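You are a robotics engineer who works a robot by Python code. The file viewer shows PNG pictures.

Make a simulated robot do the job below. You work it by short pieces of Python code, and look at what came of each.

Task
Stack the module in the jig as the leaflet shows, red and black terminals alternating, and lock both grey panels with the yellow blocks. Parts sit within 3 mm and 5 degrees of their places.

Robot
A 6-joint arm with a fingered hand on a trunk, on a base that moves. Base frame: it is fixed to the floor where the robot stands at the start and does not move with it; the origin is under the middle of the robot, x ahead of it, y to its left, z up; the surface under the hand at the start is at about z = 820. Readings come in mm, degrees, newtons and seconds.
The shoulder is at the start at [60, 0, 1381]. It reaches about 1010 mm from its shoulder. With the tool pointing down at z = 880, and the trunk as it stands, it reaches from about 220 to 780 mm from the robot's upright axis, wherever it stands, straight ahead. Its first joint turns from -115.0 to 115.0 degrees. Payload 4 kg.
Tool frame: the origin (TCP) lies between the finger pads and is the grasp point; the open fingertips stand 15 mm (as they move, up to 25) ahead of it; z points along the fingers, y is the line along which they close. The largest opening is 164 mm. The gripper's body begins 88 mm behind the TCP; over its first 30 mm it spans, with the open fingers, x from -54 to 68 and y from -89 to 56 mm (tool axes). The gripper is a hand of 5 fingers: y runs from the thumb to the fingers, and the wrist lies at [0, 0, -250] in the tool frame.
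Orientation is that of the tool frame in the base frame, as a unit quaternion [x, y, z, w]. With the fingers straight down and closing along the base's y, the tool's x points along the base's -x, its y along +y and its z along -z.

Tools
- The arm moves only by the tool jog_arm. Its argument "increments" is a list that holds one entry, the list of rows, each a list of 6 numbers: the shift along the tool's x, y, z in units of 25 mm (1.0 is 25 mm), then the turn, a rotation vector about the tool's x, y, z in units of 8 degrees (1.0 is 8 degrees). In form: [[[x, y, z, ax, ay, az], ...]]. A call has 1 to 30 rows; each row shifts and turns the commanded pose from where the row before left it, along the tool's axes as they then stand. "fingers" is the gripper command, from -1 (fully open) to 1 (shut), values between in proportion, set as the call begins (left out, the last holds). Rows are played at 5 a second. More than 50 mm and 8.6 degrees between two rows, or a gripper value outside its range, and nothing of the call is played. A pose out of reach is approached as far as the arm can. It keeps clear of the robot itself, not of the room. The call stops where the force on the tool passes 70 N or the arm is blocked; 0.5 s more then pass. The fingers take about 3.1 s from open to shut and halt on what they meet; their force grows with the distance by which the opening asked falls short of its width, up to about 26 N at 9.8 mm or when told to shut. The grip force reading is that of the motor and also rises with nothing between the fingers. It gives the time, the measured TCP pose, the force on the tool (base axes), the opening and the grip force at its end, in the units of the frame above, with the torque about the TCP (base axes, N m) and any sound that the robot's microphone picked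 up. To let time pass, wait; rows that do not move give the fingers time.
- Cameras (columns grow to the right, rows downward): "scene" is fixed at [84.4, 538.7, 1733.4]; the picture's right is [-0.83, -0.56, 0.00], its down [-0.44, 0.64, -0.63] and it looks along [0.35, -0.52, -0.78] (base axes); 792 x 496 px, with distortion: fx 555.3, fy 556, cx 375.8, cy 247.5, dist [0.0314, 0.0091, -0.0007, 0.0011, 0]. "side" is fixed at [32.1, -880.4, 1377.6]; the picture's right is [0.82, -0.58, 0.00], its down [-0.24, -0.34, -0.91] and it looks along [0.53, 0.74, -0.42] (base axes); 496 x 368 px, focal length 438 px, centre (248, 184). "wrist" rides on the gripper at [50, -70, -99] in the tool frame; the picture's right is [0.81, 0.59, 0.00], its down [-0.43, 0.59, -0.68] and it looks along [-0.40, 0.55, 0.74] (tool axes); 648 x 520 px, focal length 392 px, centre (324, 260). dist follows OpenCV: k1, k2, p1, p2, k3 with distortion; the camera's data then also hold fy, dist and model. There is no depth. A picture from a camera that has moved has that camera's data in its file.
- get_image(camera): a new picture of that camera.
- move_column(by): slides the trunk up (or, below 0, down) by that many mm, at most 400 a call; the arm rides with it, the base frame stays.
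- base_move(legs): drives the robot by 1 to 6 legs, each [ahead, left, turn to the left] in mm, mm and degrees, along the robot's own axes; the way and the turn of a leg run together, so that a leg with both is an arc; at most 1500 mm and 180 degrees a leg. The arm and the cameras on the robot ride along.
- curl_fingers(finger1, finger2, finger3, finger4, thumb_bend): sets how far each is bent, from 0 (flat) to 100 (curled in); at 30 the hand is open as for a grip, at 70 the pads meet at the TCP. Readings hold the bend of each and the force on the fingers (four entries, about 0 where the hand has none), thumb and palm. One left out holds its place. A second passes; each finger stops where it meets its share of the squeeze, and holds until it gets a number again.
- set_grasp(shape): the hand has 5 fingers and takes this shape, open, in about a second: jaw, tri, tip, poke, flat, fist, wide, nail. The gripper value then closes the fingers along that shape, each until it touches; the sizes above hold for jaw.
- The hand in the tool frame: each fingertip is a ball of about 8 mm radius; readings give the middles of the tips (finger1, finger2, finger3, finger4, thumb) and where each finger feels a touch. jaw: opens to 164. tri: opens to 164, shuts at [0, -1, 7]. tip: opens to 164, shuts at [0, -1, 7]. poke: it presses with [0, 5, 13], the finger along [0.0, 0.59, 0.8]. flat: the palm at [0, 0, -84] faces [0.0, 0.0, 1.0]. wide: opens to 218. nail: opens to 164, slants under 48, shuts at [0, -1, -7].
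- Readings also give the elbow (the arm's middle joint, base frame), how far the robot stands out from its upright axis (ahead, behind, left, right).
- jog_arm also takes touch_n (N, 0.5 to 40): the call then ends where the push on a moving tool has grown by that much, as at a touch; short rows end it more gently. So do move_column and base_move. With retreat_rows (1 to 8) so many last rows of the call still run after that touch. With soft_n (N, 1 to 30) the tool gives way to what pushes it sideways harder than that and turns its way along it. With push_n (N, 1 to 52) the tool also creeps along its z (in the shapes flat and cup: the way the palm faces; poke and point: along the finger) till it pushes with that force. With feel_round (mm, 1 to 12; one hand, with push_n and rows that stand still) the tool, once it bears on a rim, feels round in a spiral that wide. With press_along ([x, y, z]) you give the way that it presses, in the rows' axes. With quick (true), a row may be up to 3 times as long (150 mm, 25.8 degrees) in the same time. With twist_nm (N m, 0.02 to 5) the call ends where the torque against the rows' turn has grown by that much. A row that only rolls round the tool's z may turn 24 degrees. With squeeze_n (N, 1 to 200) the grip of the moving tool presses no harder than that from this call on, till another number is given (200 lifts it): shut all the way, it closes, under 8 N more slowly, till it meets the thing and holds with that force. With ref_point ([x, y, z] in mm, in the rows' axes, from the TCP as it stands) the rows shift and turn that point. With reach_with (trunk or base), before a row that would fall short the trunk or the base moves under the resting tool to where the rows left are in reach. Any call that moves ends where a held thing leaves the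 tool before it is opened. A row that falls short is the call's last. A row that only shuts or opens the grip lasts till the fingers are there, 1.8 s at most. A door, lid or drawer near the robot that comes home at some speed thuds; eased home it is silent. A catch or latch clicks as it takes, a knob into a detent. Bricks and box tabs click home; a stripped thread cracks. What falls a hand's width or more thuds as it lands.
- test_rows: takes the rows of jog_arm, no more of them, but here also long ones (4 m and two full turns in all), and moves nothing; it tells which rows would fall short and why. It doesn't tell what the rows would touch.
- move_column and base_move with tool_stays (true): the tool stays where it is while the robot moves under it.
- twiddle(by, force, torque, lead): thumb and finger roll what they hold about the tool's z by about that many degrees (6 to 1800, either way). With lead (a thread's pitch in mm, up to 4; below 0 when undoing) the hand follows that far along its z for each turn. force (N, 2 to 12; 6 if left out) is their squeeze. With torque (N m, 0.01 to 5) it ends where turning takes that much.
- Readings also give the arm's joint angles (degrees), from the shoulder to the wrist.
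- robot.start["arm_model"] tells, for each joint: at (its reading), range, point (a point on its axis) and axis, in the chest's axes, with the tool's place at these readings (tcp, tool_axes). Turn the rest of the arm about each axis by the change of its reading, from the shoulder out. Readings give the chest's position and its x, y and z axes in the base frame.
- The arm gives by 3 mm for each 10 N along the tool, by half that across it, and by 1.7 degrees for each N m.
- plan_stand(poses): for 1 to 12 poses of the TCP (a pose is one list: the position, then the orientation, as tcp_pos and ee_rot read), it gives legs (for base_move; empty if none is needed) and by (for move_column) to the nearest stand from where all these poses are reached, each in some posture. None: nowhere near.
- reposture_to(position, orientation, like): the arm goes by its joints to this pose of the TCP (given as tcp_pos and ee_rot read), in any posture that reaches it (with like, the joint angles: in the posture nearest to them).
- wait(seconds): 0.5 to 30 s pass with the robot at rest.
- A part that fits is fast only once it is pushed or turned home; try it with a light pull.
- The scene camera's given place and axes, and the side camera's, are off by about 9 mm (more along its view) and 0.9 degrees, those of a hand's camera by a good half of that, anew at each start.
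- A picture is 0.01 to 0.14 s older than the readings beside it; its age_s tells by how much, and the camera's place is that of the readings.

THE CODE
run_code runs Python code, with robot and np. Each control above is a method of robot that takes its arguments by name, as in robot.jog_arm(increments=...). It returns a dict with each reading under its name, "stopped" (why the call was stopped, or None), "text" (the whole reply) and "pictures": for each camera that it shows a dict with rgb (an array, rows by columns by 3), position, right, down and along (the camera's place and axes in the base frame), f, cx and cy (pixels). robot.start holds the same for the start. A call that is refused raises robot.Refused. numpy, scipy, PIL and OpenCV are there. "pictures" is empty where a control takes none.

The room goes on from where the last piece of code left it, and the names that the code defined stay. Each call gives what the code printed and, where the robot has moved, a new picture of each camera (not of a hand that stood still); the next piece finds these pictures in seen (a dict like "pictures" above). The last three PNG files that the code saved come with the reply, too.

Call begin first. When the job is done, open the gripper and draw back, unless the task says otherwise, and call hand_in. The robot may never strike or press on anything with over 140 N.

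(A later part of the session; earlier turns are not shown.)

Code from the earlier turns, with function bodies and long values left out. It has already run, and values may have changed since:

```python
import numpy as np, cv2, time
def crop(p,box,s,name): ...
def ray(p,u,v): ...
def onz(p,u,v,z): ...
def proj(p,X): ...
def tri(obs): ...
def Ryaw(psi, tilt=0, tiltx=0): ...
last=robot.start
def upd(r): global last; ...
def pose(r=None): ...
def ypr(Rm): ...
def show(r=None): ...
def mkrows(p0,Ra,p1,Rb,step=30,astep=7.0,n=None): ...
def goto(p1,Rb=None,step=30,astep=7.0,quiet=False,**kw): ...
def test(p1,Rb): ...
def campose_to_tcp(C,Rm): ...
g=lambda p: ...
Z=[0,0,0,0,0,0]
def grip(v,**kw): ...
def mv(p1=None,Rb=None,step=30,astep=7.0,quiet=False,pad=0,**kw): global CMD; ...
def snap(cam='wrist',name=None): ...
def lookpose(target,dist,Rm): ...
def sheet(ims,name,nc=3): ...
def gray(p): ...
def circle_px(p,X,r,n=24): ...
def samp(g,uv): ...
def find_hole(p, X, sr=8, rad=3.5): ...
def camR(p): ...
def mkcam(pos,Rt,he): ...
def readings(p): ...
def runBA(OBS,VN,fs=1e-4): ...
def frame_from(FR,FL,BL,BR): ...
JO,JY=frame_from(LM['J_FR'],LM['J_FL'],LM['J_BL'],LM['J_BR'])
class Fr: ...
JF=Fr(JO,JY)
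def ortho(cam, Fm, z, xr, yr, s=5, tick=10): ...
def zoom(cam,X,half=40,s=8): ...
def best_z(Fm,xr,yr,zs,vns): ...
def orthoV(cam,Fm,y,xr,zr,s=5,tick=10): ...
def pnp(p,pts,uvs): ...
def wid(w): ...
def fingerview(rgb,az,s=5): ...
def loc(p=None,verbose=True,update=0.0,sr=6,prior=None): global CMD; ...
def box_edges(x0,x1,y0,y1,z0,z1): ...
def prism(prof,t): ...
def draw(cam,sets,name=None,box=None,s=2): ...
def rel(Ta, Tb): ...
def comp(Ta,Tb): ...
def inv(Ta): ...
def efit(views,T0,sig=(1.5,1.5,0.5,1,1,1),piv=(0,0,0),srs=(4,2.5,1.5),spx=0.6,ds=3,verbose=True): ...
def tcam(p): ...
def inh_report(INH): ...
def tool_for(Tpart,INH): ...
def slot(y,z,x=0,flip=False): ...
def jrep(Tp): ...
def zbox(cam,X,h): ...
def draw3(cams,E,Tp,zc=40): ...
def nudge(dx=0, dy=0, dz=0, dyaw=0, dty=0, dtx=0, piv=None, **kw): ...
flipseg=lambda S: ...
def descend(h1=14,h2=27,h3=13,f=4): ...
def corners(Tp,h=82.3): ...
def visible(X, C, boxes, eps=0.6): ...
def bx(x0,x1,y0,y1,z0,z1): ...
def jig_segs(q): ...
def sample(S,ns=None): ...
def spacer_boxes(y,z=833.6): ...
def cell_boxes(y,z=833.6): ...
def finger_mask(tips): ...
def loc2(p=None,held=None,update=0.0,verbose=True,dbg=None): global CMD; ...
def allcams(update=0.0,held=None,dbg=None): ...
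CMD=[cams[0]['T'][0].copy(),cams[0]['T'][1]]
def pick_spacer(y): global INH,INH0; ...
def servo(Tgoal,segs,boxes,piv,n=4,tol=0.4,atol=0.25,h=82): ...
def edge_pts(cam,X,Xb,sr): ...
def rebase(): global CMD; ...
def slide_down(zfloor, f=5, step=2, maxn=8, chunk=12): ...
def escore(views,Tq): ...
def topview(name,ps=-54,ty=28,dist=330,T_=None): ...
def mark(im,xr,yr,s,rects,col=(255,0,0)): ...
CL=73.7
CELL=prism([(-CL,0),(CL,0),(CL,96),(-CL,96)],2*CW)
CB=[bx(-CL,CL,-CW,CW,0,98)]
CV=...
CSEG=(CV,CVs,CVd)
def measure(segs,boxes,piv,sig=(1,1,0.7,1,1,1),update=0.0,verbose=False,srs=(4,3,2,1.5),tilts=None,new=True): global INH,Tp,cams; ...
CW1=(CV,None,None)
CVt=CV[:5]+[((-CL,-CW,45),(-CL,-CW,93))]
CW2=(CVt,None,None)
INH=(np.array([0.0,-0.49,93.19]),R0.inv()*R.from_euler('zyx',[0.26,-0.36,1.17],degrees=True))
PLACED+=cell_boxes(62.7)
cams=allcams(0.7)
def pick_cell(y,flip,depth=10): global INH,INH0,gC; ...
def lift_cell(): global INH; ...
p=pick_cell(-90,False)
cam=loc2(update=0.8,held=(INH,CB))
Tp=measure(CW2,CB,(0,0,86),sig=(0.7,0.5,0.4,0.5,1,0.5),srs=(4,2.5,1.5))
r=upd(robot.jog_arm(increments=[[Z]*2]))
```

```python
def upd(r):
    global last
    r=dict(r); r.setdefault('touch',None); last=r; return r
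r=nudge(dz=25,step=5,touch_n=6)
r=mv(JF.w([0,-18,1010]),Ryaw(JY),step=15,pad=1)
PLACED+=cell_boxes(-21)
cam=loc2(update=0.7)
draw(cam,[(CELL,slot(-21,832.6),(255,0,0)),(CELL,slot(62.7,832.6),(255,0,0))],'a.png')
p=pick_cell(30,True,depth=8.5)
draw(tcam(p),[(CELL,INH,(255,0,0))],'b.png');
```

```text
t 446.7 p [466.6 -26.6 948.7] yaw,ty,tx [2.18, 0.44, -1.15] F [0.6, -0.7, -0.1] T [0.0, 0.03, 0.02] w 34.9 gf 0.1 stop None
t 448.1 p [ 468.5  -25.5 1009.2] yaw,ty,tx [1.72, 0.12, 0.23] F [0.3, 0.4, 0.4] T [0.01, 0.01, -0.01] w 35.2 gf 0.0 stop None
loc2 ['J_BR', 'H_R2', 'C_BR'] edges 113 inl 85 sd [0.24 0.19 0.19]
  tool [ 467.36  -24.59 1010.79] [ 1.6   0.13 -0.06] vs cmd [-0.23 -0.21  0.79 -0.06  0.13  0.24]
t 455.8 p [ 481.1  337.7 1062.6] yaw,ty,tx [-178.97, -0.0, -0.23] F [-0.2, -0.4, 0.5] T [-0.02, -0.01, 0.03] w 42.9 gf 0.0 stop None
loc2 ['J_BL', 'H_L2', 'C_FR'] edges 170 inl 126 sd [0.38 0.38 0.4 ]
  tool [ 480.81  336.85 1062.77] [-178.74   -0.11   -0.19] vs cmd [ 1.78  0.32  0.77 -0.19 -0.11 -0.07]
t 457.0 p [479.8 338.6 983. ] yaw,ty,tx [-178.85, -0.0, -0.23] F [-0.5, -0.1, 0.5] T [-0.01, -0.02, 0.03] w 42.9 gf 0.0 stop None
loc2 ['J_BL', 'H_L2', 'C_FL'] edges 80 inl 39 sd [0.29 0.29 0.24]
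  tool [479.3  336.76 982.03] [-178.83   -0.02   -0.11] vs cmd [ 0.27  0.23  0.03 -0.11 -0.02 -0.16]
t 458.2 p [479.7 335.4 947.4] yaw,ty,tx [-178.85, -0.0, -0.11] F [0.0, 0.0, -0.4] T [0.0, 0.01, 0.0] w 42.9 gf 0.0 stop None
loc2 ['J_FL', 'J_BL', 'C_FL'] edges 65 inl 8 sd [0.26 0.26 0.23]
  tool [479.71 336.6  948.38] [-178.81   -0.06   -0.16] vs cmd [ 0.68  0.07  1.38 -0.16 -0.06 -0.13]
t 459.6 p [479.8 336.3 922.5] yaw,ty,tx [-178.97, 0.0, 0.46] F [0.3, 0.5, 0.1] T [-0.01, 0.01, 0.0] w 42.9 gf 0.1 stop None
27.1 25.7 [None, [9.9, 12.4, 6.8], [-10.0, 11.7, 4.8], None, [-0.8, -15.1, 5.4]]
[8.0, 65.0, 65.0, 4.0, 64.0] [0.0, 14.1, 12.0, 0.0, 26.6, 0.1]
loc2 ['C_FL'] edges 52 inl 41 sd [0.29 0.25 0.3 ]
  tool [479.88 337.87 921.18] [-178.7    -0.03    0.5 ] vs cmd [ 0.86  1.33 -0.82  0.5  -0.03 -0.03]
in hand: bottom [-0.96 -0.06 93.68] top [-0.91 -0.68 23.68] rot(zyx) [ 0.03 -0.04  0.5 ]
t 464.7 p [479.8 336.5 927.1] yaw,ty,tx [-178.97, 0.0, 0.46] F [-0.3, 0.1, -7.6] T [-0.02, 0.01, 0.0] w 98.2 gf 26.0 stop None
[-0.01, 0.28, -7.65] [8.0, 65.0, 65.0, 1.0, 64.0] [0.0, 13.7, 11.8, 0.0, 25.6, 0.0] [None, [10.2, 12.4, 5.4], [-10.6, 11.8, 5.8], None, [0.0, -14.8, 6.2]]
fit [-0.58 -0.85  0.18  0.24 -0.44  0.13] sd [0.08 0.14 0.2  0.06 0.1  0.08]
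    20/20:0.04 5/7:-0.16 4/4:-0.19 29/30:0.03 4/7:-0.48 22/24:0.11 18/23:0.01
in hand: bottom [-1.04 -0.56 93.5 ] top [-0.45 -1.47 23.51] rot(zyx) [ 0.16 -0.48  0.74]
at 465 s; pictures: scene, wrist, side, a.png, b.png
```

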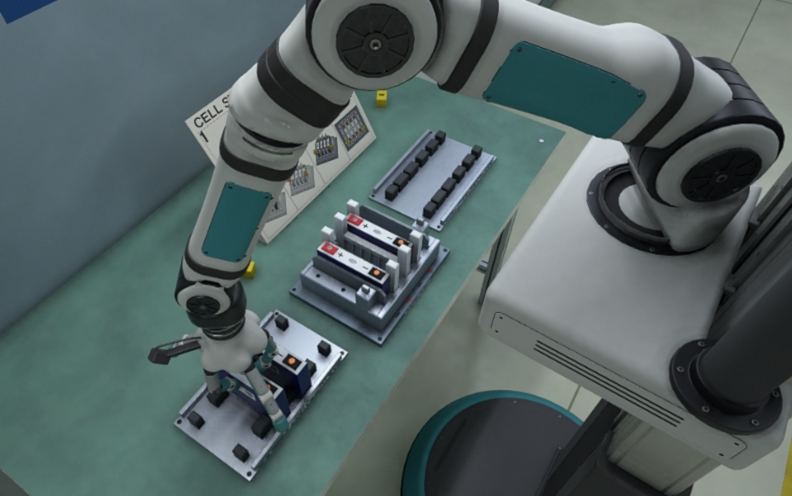

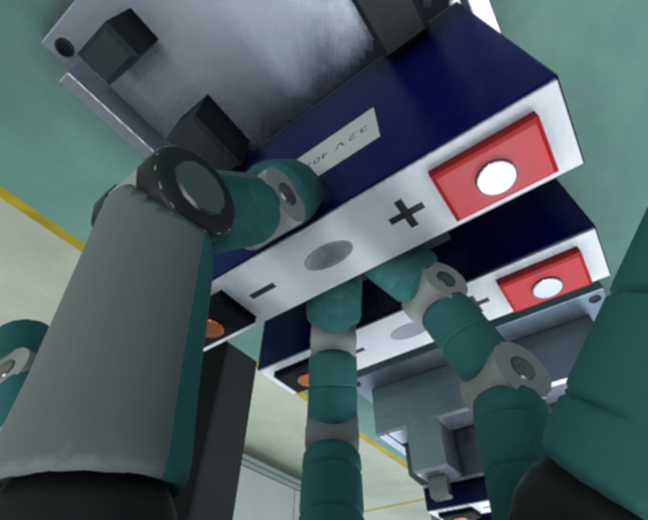

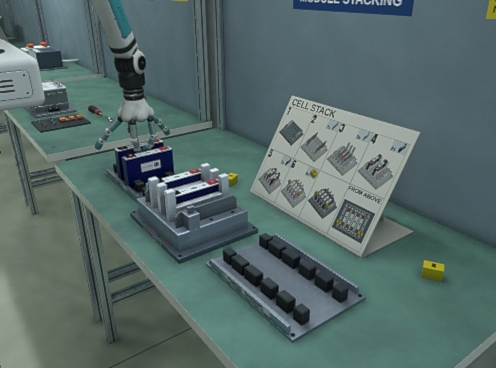

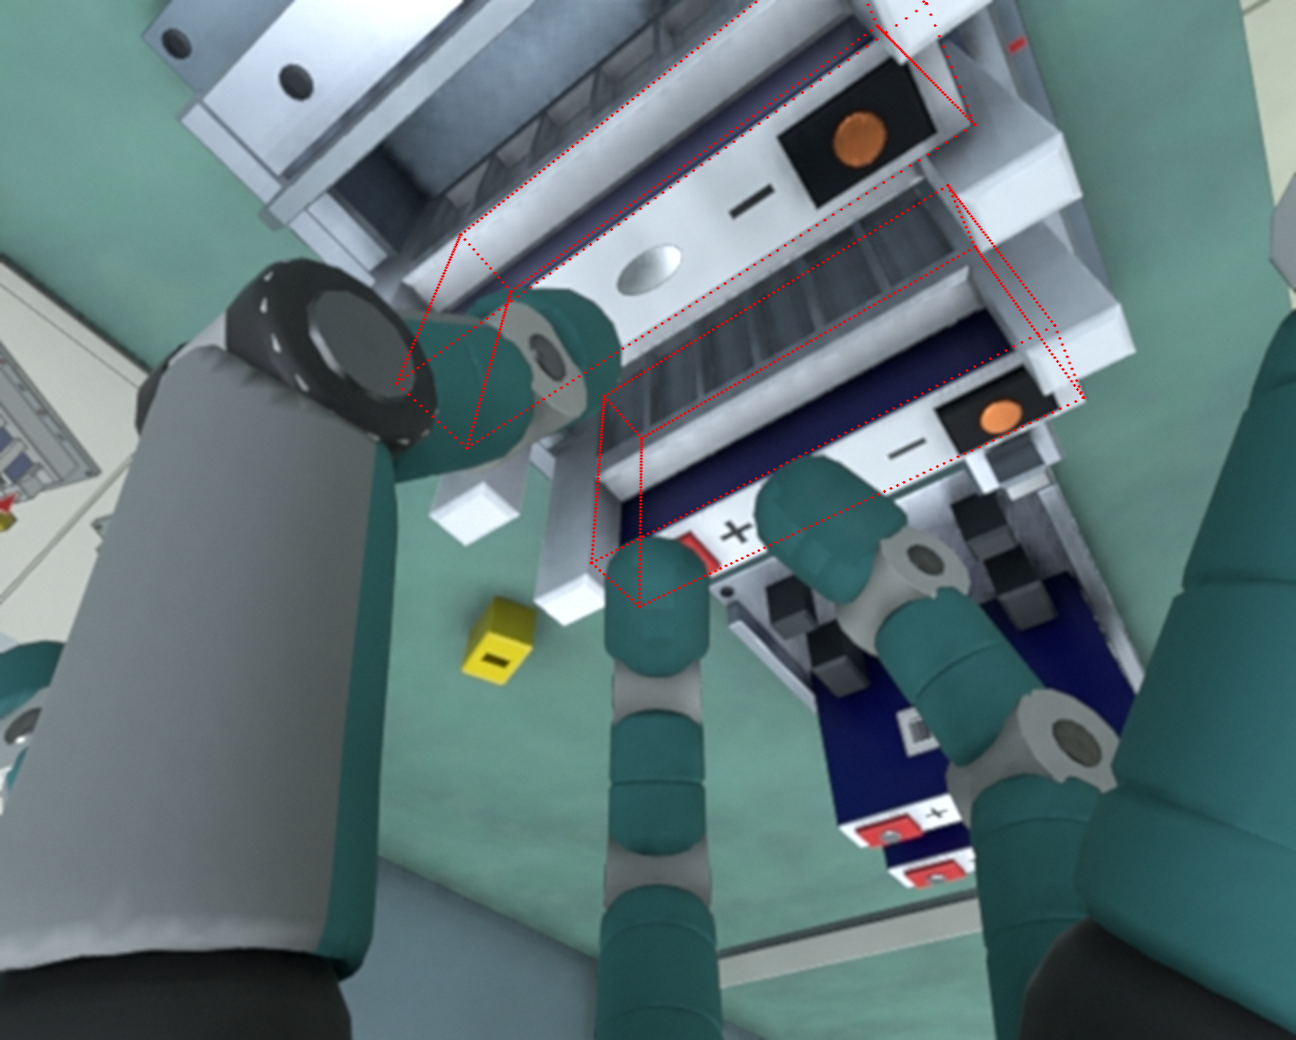

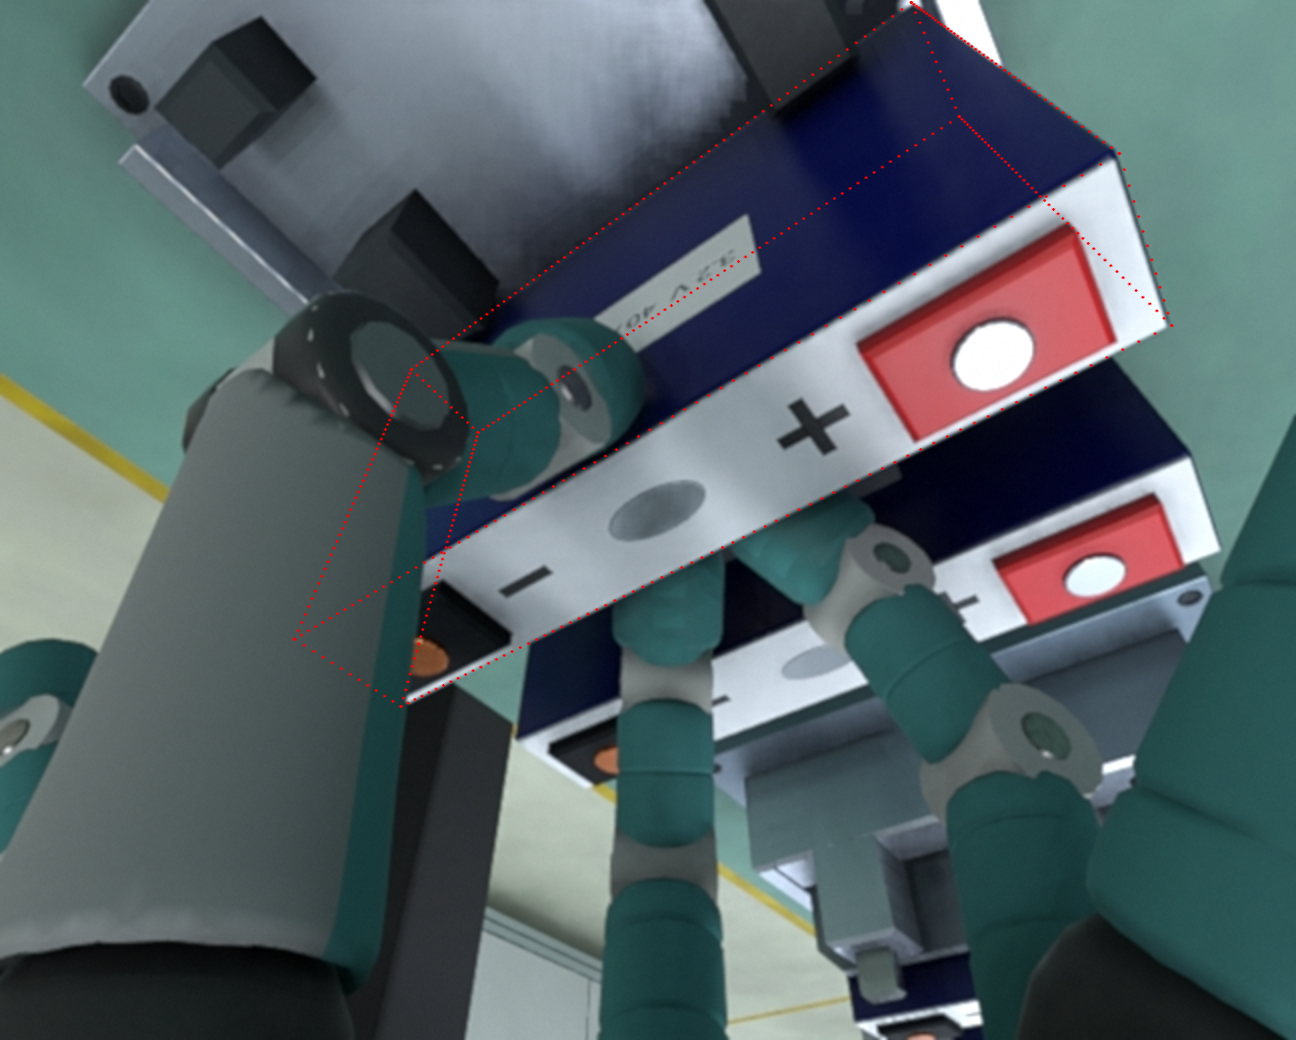

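```python
def turn_and_hover(y):
    global INH
    r=mv([470,250,1078],Ryaw(-90),step=10,astep=3.5)
    r=mv([470,170,1078],Ryaw(JY),step=10,astep=3.5,pad=2)
    p=snap('wrist'); INH=efit([(tcam(p),CV)],INH,sig=(2,2,2,2,2,2),piv=(0,0,86),srs=(6,4,2.5,1.5)); inh_report(INH)
    tp=tool_for(slot(y,980),INH); r=mv(*tp,step=12,pad=2)
    cam=loc2(update=0.8,held=(INH,CB))
    tp=tool_for(slot(y,956),INH); r=mv(*tp,step=8,pad=3)
lift_cell()
turn_and_hover(20.6)
ok=servo(slot(20.6,955),CW1,CB,(0,0,86),n=4,tol=0.5,atol=0.25); print(ok); corners(Tp,CL); inh_report(INH)
Tq=efit(list(zip(cams,CSEG)),Tp,piv=(0,0,86)); jrep(Tq)
draw3(cams,CELL,Tp,50)
```

```text
t 466.6 p [479.7 337.1 963.2] yaw,ty,tx [-178.97, 0.0, 0.46] F [0.0, 1.0, -7.6] T [-0.02, 0.02, 0.01] w 98.2 gf 25.5 stop None
t 469.1 p [ 477.4  337.3 1076.4] yaw,ty,tx [-178.97, 0.0, 0.46] F [-0.6, 0.1, -7.6] T [0.0, 0.01, 0.01] w 98.2 gf 25.5 stop None
fit [-0.17  0.4  -0.71  0.52 -0.19  0.3 ] sd [0.09 0.16 0.23 0.07 0.09 0.09]
    18/20:0.09 5/7:-0.24 4/4:-0.35 30/30:0.04 3/7:-0.64 24/24:0.04 22/23:-0.01
in hand: bottom [-1.16  0.63 94.19] top [-0.34 -0.91 24.21] rot(zyx) [ 0.46 -0.67  1.26]
t 474.6 p [ 469.8  249.5 1075.6] yaw,ty,tx [-90.16, 0.08, 0.41] F [0.4, -1.0, -8.9] T [0.04, 0.03, 0.01] w 98.2 gf 25.9 stop None
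t 480.6 p [ 470.8  170.7 1076.4] yaw,ty,tx [1.03, 0.01, 0.69] F [0.3, 1.0, -8.3] T [0.0, 0.0, -0.02] w 98.2 gf 25.5 stop None
fit [-0.11  0.09 -0.44  0.01  0.42  0.27] sd [0.09 0.14 0.21 0.06 0.09 0.07]
    20/20:0.01 5/7:-0.08 4/4:-0.13 26/30:0.03 2/7:-0.64 24/24:0.04 22/23:0.03
in hand: bottom [-0.42  0.75 94.63] top [-0.12 -0.8  24.65] rot(zyx) [ 0.73 -0.25  1.27]
t 483.8 p [ 465.    15.1 1071.4] yaw,ty,tx [0.46, 0.34, -0.92] F [-0.9, 0.4, -6.9] T [0.06, -0.01, -0.03] w 98.2 gf 25.8 stop None
loc2 [] edges 69 inl 43 sd [0.39 0.37 0.45]
  tool [ 465.59   15.11 1071.73] [ 0.41  0.4  -1.05] vs cmd [-1.06 -0.44 -2.9   0.23  0.16 -0.23]
t 485.0 p [ 467.2   15.6 1049.7] yaw,ty,tx [0.46, 0.34, -0.92] F [0.1, -0.5, -7.9] T [0.02, -0.02, 0.0] w 98.2 gf 26.1 stop None
loc2 [] edges 58 inl 28 sd [0.38 0.36 0.43]
  tool [ 466.88   16.17 1050.08] [ 0.53  0.36 -0.99] vs cmd [ 0.22  0.62 -0.55  0.28  0.12 -0.1 ]
scores ['0.85/21.9']
JIG frame: bottom [  0.36  21.89 955.32] rot zyx [-0.03 -0.09  0.46]
loc2 [] edges 56 inl 36 sd [0.37 0.36 0.41]
  tool [ 466.79   15.09 1049.94] [ 0.53  0.23 -1.41] vs cmd [ 0.33  0.3  -0.36  0.19 -0.1  -0.13]
scores ['0.83/20.2']
JIG frame: bottom [  0.44  20.23 955.17] rot zyx [ 0.02 -0.18  0.1 ]
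True
   corner [-73.26  20.21 954.94]
   corner [ 74.14  20.25 955.4 ]
in hand: bottom [-0.72  1.08 94.77] top [-0.21 -0.77 24.79] rot(zyx) [ 0.86 -0.42  1.51]
fit [ 0.19 -0.58  0.84  0.14  0.04 -0.16] sd [0.08 0.12 0.17 0.06 0.1  0.08]
    20/20:0.10 2/7:0.63 0/4:-1.14 27/30:-0.06 3/7:-0.61 19/24:0.03 23/23:0.24
    47/48:-0.29 15/30:-0.61 17/30:-0.26 7/7:0.30
    44/48:0.06 30/30:-0.14 8/15:-0.49 3/40:-0.81
JIG frame: bottom [  0.56  19.86 956.01] rot zyx [-0.14 -0.14  0.24]
at 487 s; pictures: scene, wrist, side, a.png, b.png
```

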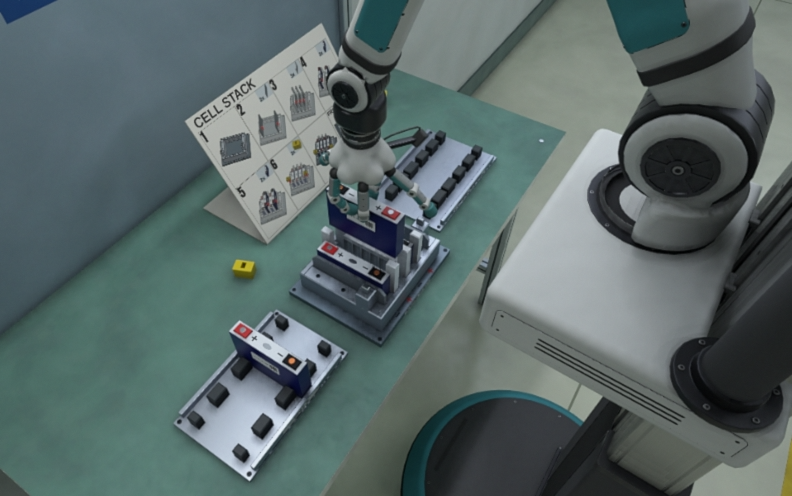

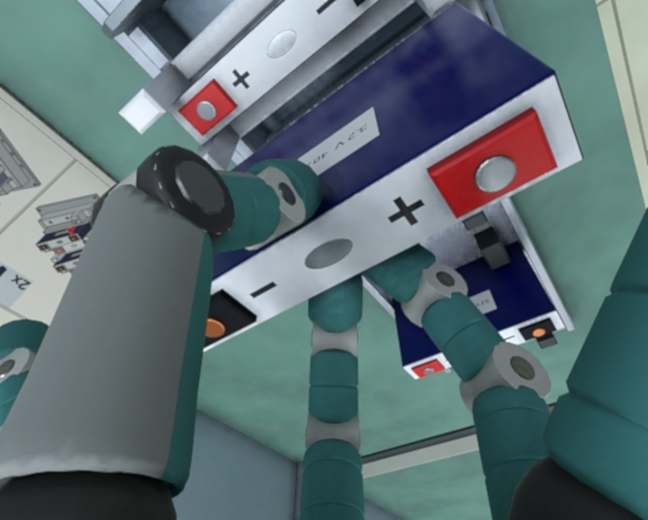

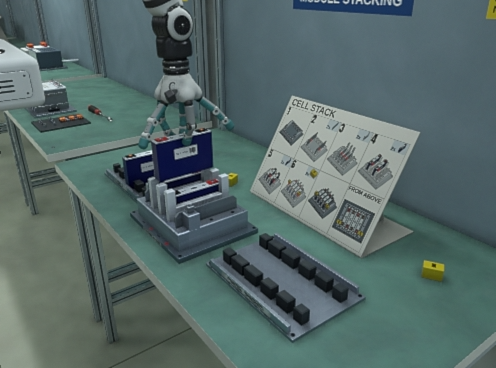

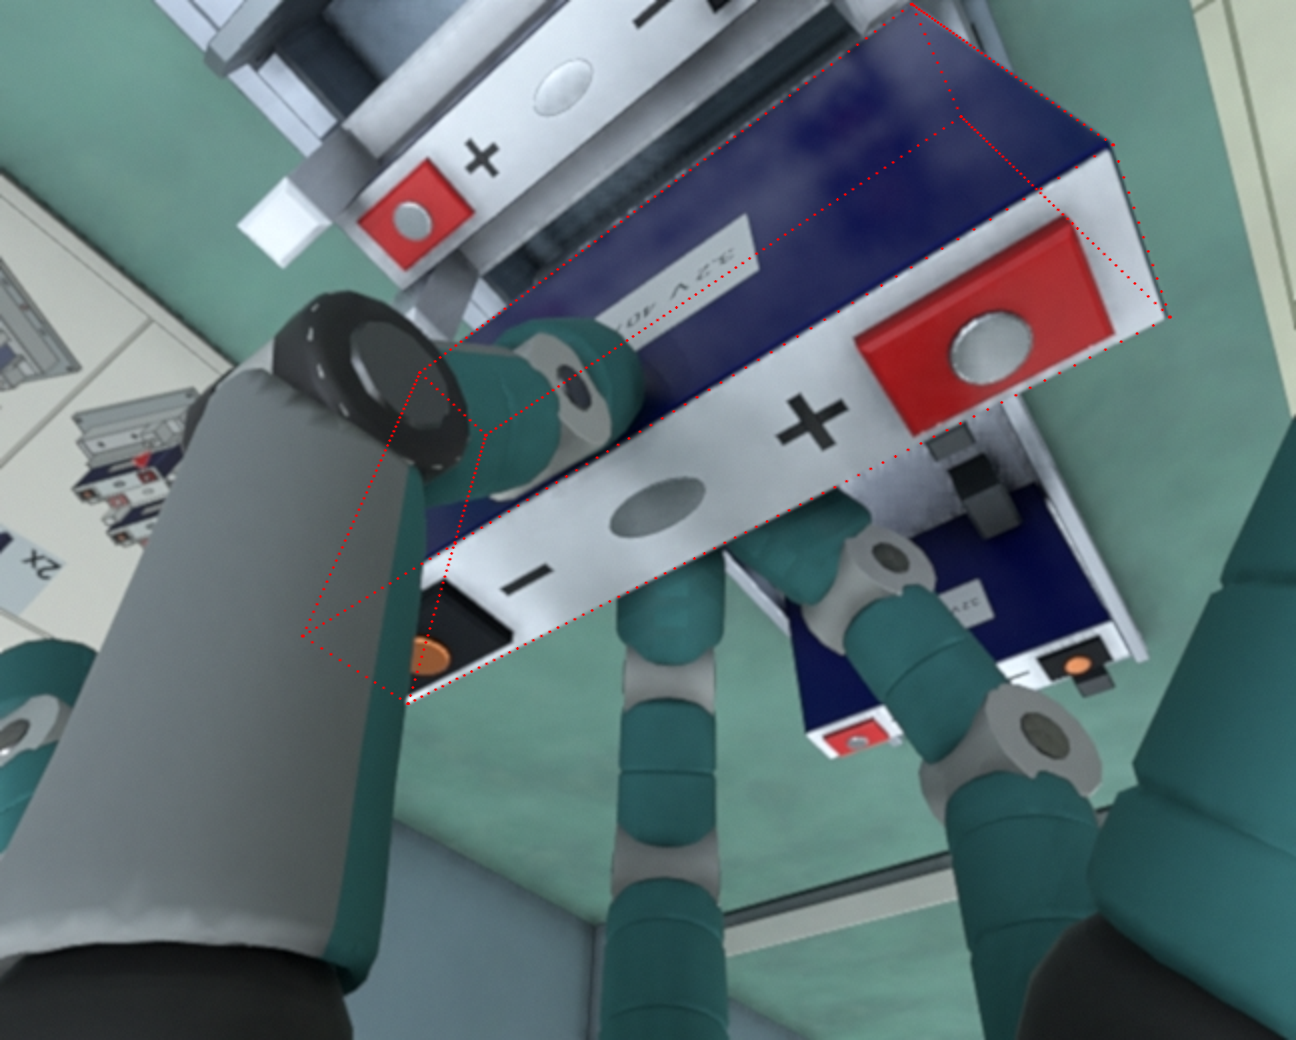

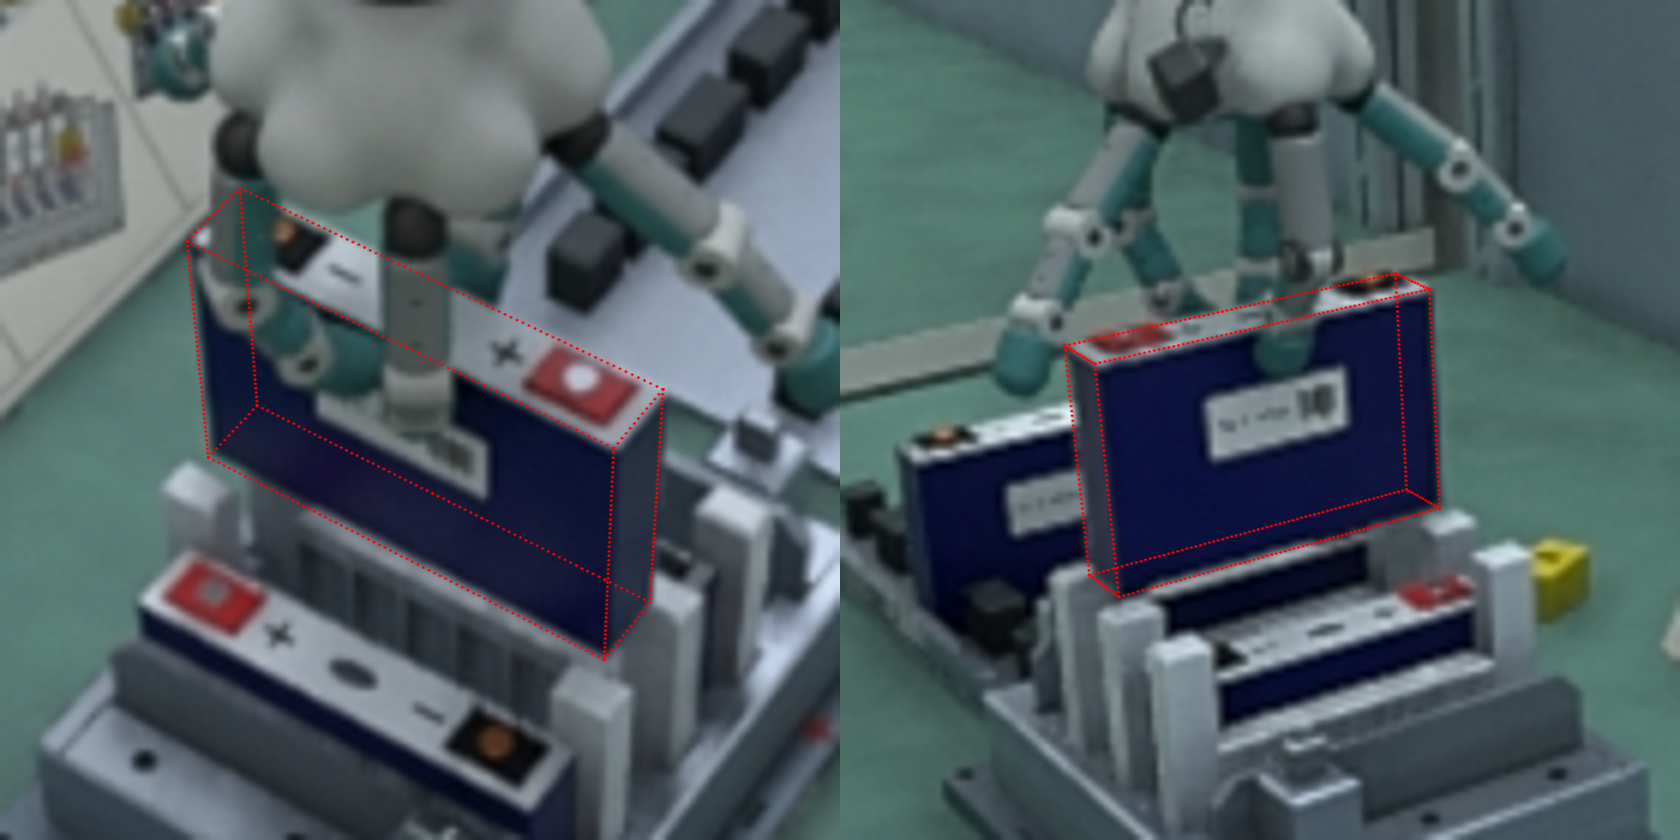

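```python
r=nudge(-0.3,0.6,0,pad=1)
r=nudge(0,0,-10,step=1.5,pad=3,touch_n=4); print(r.get('mean force'))
if not r['stopped']:
    r=nudge(0,0,-30,step=4,pad=3,touch_n=5); print(r.get('mean force'))
if not r['stopped']:
    r=nudge(0,0,-33,step=4,pad=3,touch_n=5); print(r.get('mean force'))
Tp=measure(CW2,CB,(0,0,86),sig=(0.7,0.5,0.4,0.5,0.6,0.5),srs=(4,2.5,1.5)); corners(Tp,CL); inh_report(INH)
```

```text
t 487.1 p [ 466.9   15.5 1049.5] yaw,ty,tx [0.46, 0.11, -1.49] F [0.4, -0.3, -8.1] T [0.01, 0.01, -0.01] w 98.2 gf 26.0 stop None
t 489.3 p [ 466.    14.9 1040.5] yaw,ty,tx [0.46, 0.11, -1.49] F [0.8, -0.4, -7.9] T [0.01, -0.02, 0.0] w 98.2 gf 26.2 stop None
[0.13, 0.29, -7.38]
t 491.7 p [ 467.1   15.5 1009.9] yaw,ty,tx [0.46, 0.11, -1.49] F [1.4, 1.0, -8.2] T [0.02, 0.0, 0.0] w 98.2 gf 26.1 stop None
[0.2, 0.05, -7.56]
t 494.3 p [465.4  16.2 976.1] yaw,ty,tx [0.46, 0.11, -1.49] F [0.2, 0.6, -7.4] T [0.0, -0.01, 0.01] w 98.2 gf 26.4 stop None
[0.05, 0.64, -7.58]
loc2 [] edges 40 inl 29 sd [0.32 0.3  0.34]
  tool [465.99  15.79 976.57] [ 0.52  0.21 -1.54] vs cmd [-0.16  0.41 -0.74  0.06 -0.12 -0.14]
scores ['0.78/20.7']
JIG frame: bottom [  0.1   20.69 881.86] rot zyx [ 0.03 -0.42  0.01]
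   corner [-73.6   20.64 881.32]
   corner [ 73.79  20.73 882.4 ]
in hand: bottom [-1.14  1.04 94.71] top [-0.35 -0.86 24.74] rot(zyx) [ 0.88 -0.64  1.55]
at 494 s; pictures: scene, wrist, side
```

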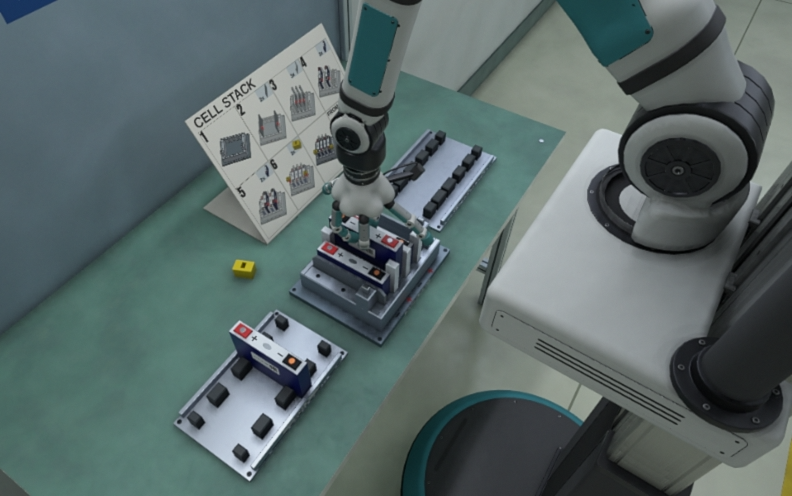

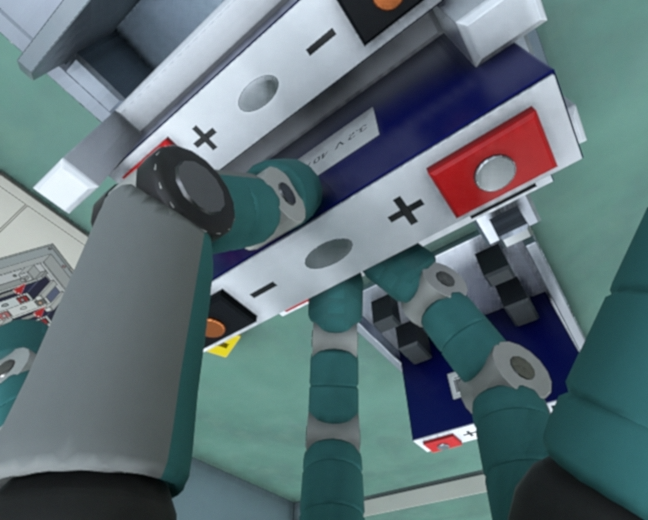

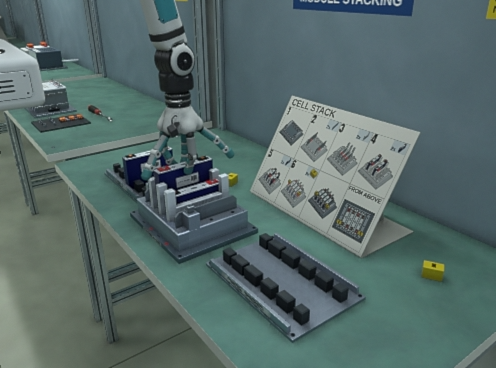

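```python
r=nudge(-0.1,0.1,-10,step=1.5,pad=3,touch_n=5); print(r.get('mean force'))
if not r['stopped']:
    r=nudge(0,0,-(CMD[0][2]-940),step=3,pad=3,touch_n=5); print(r.get('mean force'))
if not r['stopped']:
    for i in range(9):
        r=nudge(0,0,-1.5,pad=3,quiet=True); Fm=np.array(r['mean force']); print(round(CMD[0][2],1),r['tcp_pos'][2],Fm,r['finger forces'])
        if Fm[2]>-2.5 or abs(Fm[1])>6: break
print(last['touch'],last['fingertips'])
Tp=measure(CW2,CB,(0,0,86),sig=(0.7,0.5,0.4,0.5,0.6,0.5),srs=(4,2.5,1.5)); corners(Tp,CL); inh_report(INH)
```

```text
t 496.5 p [466.6  15.5 967.4] yaw,ty,tx [0.46, 0.11, -1.49] F [-0.1, 0.7, -7.9] T [-0.01, -0.04, 0.0] w 98.2 gf 25.8 stop None
[-0.12, -0.15, -7.76]
t 499.3 p [465.9  17.1 939.8] yaw,ty,tx [0.46, 0.11, -1.49] F [-0.7, 0.7, -8.0] T [0.0, 0.02, 0.02] w 98.2 gf 26.2 stop None
[0.14, 0.12, -7.43]
938.5 939.0 [ 0.03 -0.11 -7.65] [0.0, 13.6, 12.4, 0.0, 26.0, 0.1]
937.0 936.8 [ 0.16 -0.43 -6.79] [0.0, 14.9, 12.3, 0.1, 26.4, 0.0]
935.5 936.7 [-0.57 -1.94 -4.43] [0.1, 18.5, 12.7, 0.1, 27.4, 0.0]
934.0 936.0 [ 0.1  -2.51 -2.71] [0.0, 20.1, 13.3, 0.0, 27.7, 0.0]
932.5 935.3 [ 0.19 -3.28  0.07] [0.0, 22.1, 13.9, 0.0, 28.1, 0.0]
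[None, [11.4, 15.9, 4.8], [-10.2, 14.3, 3.9], None, [-0.3, -14.8, 5.3]] [[110.9, -36.0, -9.9], [10.0, 16.0, 5.2], [-9.5, 17.2, 4.5], [-111.4, -35.8, -11.1], [-0.5, -20.0, 6.9]]
loc2 [] edges 40 inl 24 sd [0.3  0.26 0.32]
  tool [465.82  15.6  934.52] [ 0.64  0.24 -1.32] vs cmd [-0.23  0.12  2.02  0.27 -0.09 -0.02]
scores ['0.69/21.0']
JIG frame: bottom [  0.22  21.04 839.84] rot zyx [ 0.15 -0.32  0.64]
   corner [-73.47  20.85 839.43]
   corner [ 73.92  21.24 840.25]
in hand: bottom [-1.48  1.22 94.67] top [-0.79 -1.18 24.72] rot(zyx) [ 0.88 -0.56  1.97]
at 504 s; pictures: scene, wrist, side
```

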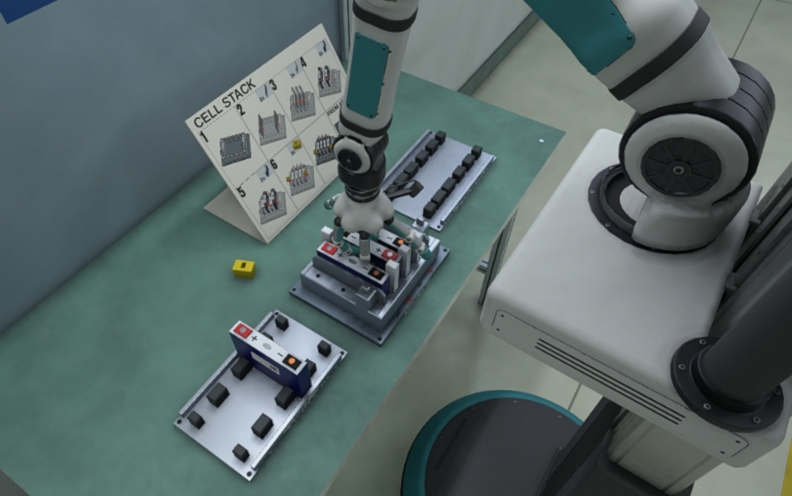

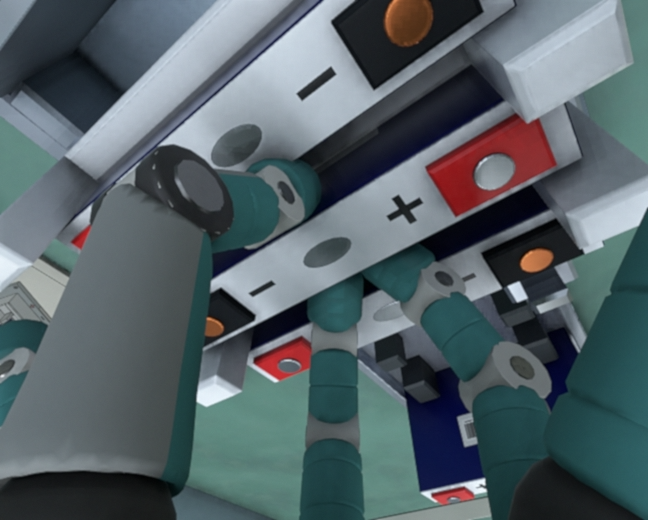

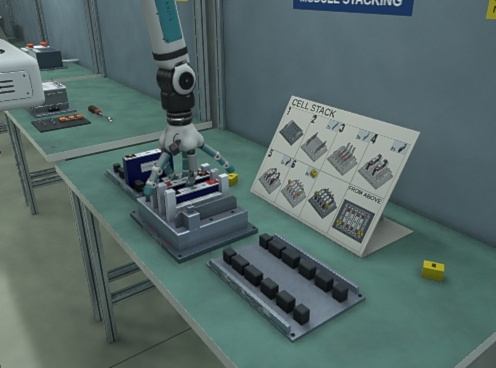

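```python
r=nudge(0,-0.6,0.8,pad=2); print(r['mean force'])
def ease(levels):
    global INH
    for sq in levels:
        r=upd(robot.jog_arm(increments=[[Z]*4],squeeze_n=sq))
        p=snap('wrist'); I=efit([(tcam(p),CVt[:1]+CVt[3:4])],INH,sig=(0.1,0.3,4,0.3,1,0.3),piv=(0,0,86),srs=(8,5,2.5,1.5),verbose=False)
        print(sq,r['stopped'],'gf',r['gripper_force'],r['finger forces'],'F',r.get('mean force'),'z',r['tcp_pos'][2],'inh z',round(I[0][2],1),r.get('sound'))
        INH=I
        if r['stopped'] or I[0][2]>100: break
    return r
r=ease([18,12,9,7])
print(r['text'])
```

```text
t 504.5 p [466.2  14.2 935.3] yaw,ty,tx [0.46, 0.11, -1.26] F [0.2, -2.3, -2.2] T [0.14, 0.07, -0.03] w 98.2 gf 30.3 stop None
[-0.24, -2.15, -2.56]
18 None gf 20.9 [0.0, 13.8, 8.9, 0.0, 19.3, 0.0] F [-0.02, -1.8, -3.27] z 935.4 inh z 95.0 None
12 None gf 16.9 [0.1, 11.2, 5.6, 0.0, 16.6, 0.0] F [-0.27, -1.08, -3.05] z 935.7 inh z 95.1 None
9 None gf 15.6 [0.0, 10.6, 4.5, 0.0, 14.8, 0.1] F [-0.1, -0.04, -2.05] z 934.4 inh z 96.7 None
7 None gf 14.8 [0.1, 10.1, 4.7, 0.1, 14.8, 0.0] F [-0.28, 0.49, -1.07] z 934.5 inh z 96.8 None
clock: 508.1
tcp_pos: [466.3, 15.6, 934.5]
ee_rot: [-0.004, 1.0, -0.013, -0.001]
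force: [0.3, 1.2, -0.9]
mean force: [-0.28, 0.49, -1.07]
torque: [0.03, 0.04, 0.01]
width: 98.1
gripper_force: 14.8
shape: fingers
bend: [8.0, 65.0, 65.0, 1.0, 64.0]
finger forces: [0.1, 10.1, 4.7, 0.1, 14.8, 0.0]
fingertips: [[110.9, -36.0, -9.9], [10.2, 16.3, 6.8], [-9.8, 16.5, 5.4], [-111.4, -35.8, -11.1], [-0.2, -21.6, 7.8]]
touch: [-, [12.7, 20.1, 5.3], [-11.1, 15.9, 4.5], -, [0.0, -23.0, 7.4]]
joint angles: [-2.9, 50.1, 0.0, 119.8, -7.7, 10.3, -80.0]
elbow: [355.3, 13.3, 1578.5]
joints allow a turn about the tool's z of: [250.0, -90.0]
trunk travel left (down, up): [-909.0, 81.0]
robot x, y, heading: [2.5, -1.0, 0.0]
stands out: [591.0, 308.0, 308.0, 308.0]
chest position: [2.6, 1.4, 1381.2]
chest axes: [[1.0, 0.0, -0.0017], [0.0, 1.0, -0.001], [0.0017, 0.001, 1.0]]
at 508 s; pictures: scene, wrist, side
```

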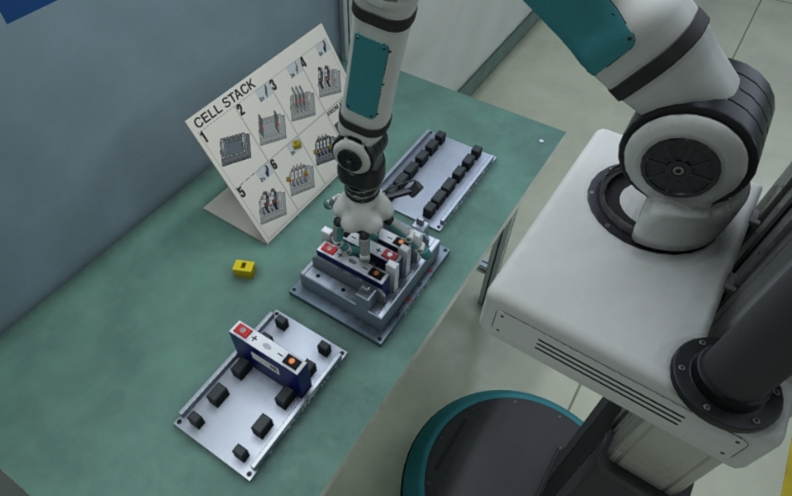

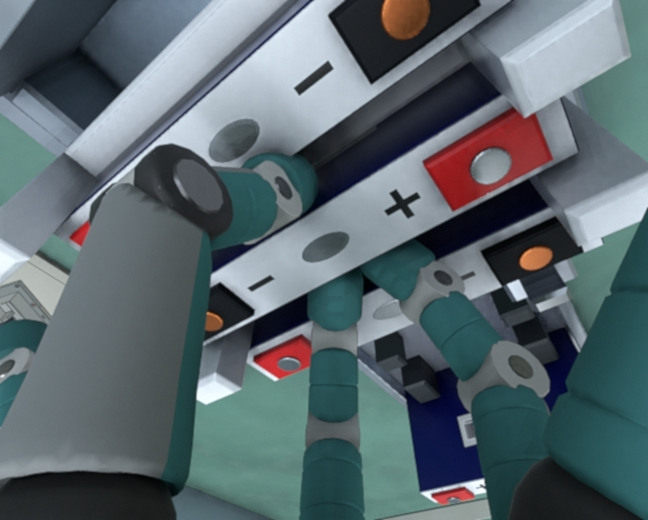

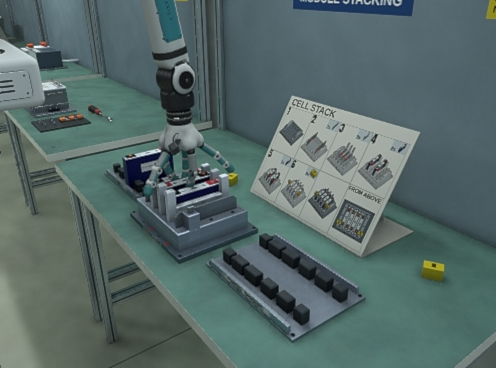

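```python
r=ease([5.5,4.5,3.5,2.5,1.5,1])
print(r['touch'],r['fingertips'])
```

```text
5.5 None gf 10.3 [0.0, 7.5, 3.4, 0.0, 9.9, 0.0] F [-0.16, 0.24, -0.65] z 934.8 inh z 97.8 None
4.5 None gf 9.7 [0.0, 7.2, 3.4, 0.1, 8.8, 0.0] F [0.12, 0.47, 0.0] z 934.9 inh z 97.2 None
3.5 None gf 9.7 [0.1, 6.2, 3.9, 0.0, 8.5, 0.1] F [-0.01, 0.84, 0.53] z 936.7 inh z 101.2 None
[None, [12.7, 20.1, 5.5], [-12.2, 20.1, 4.6], None, [-0.2, -23.8, 7.4]] [[110.9, -36.0, -9.9], [10.4, 16.6, 6.0], [-8.4, 16.8, 6.1], [-111.4, -35.8, -11.1], [-0.3, -21.7, 7.2]]
at 511 s; pictures: scene, wrist, side
```

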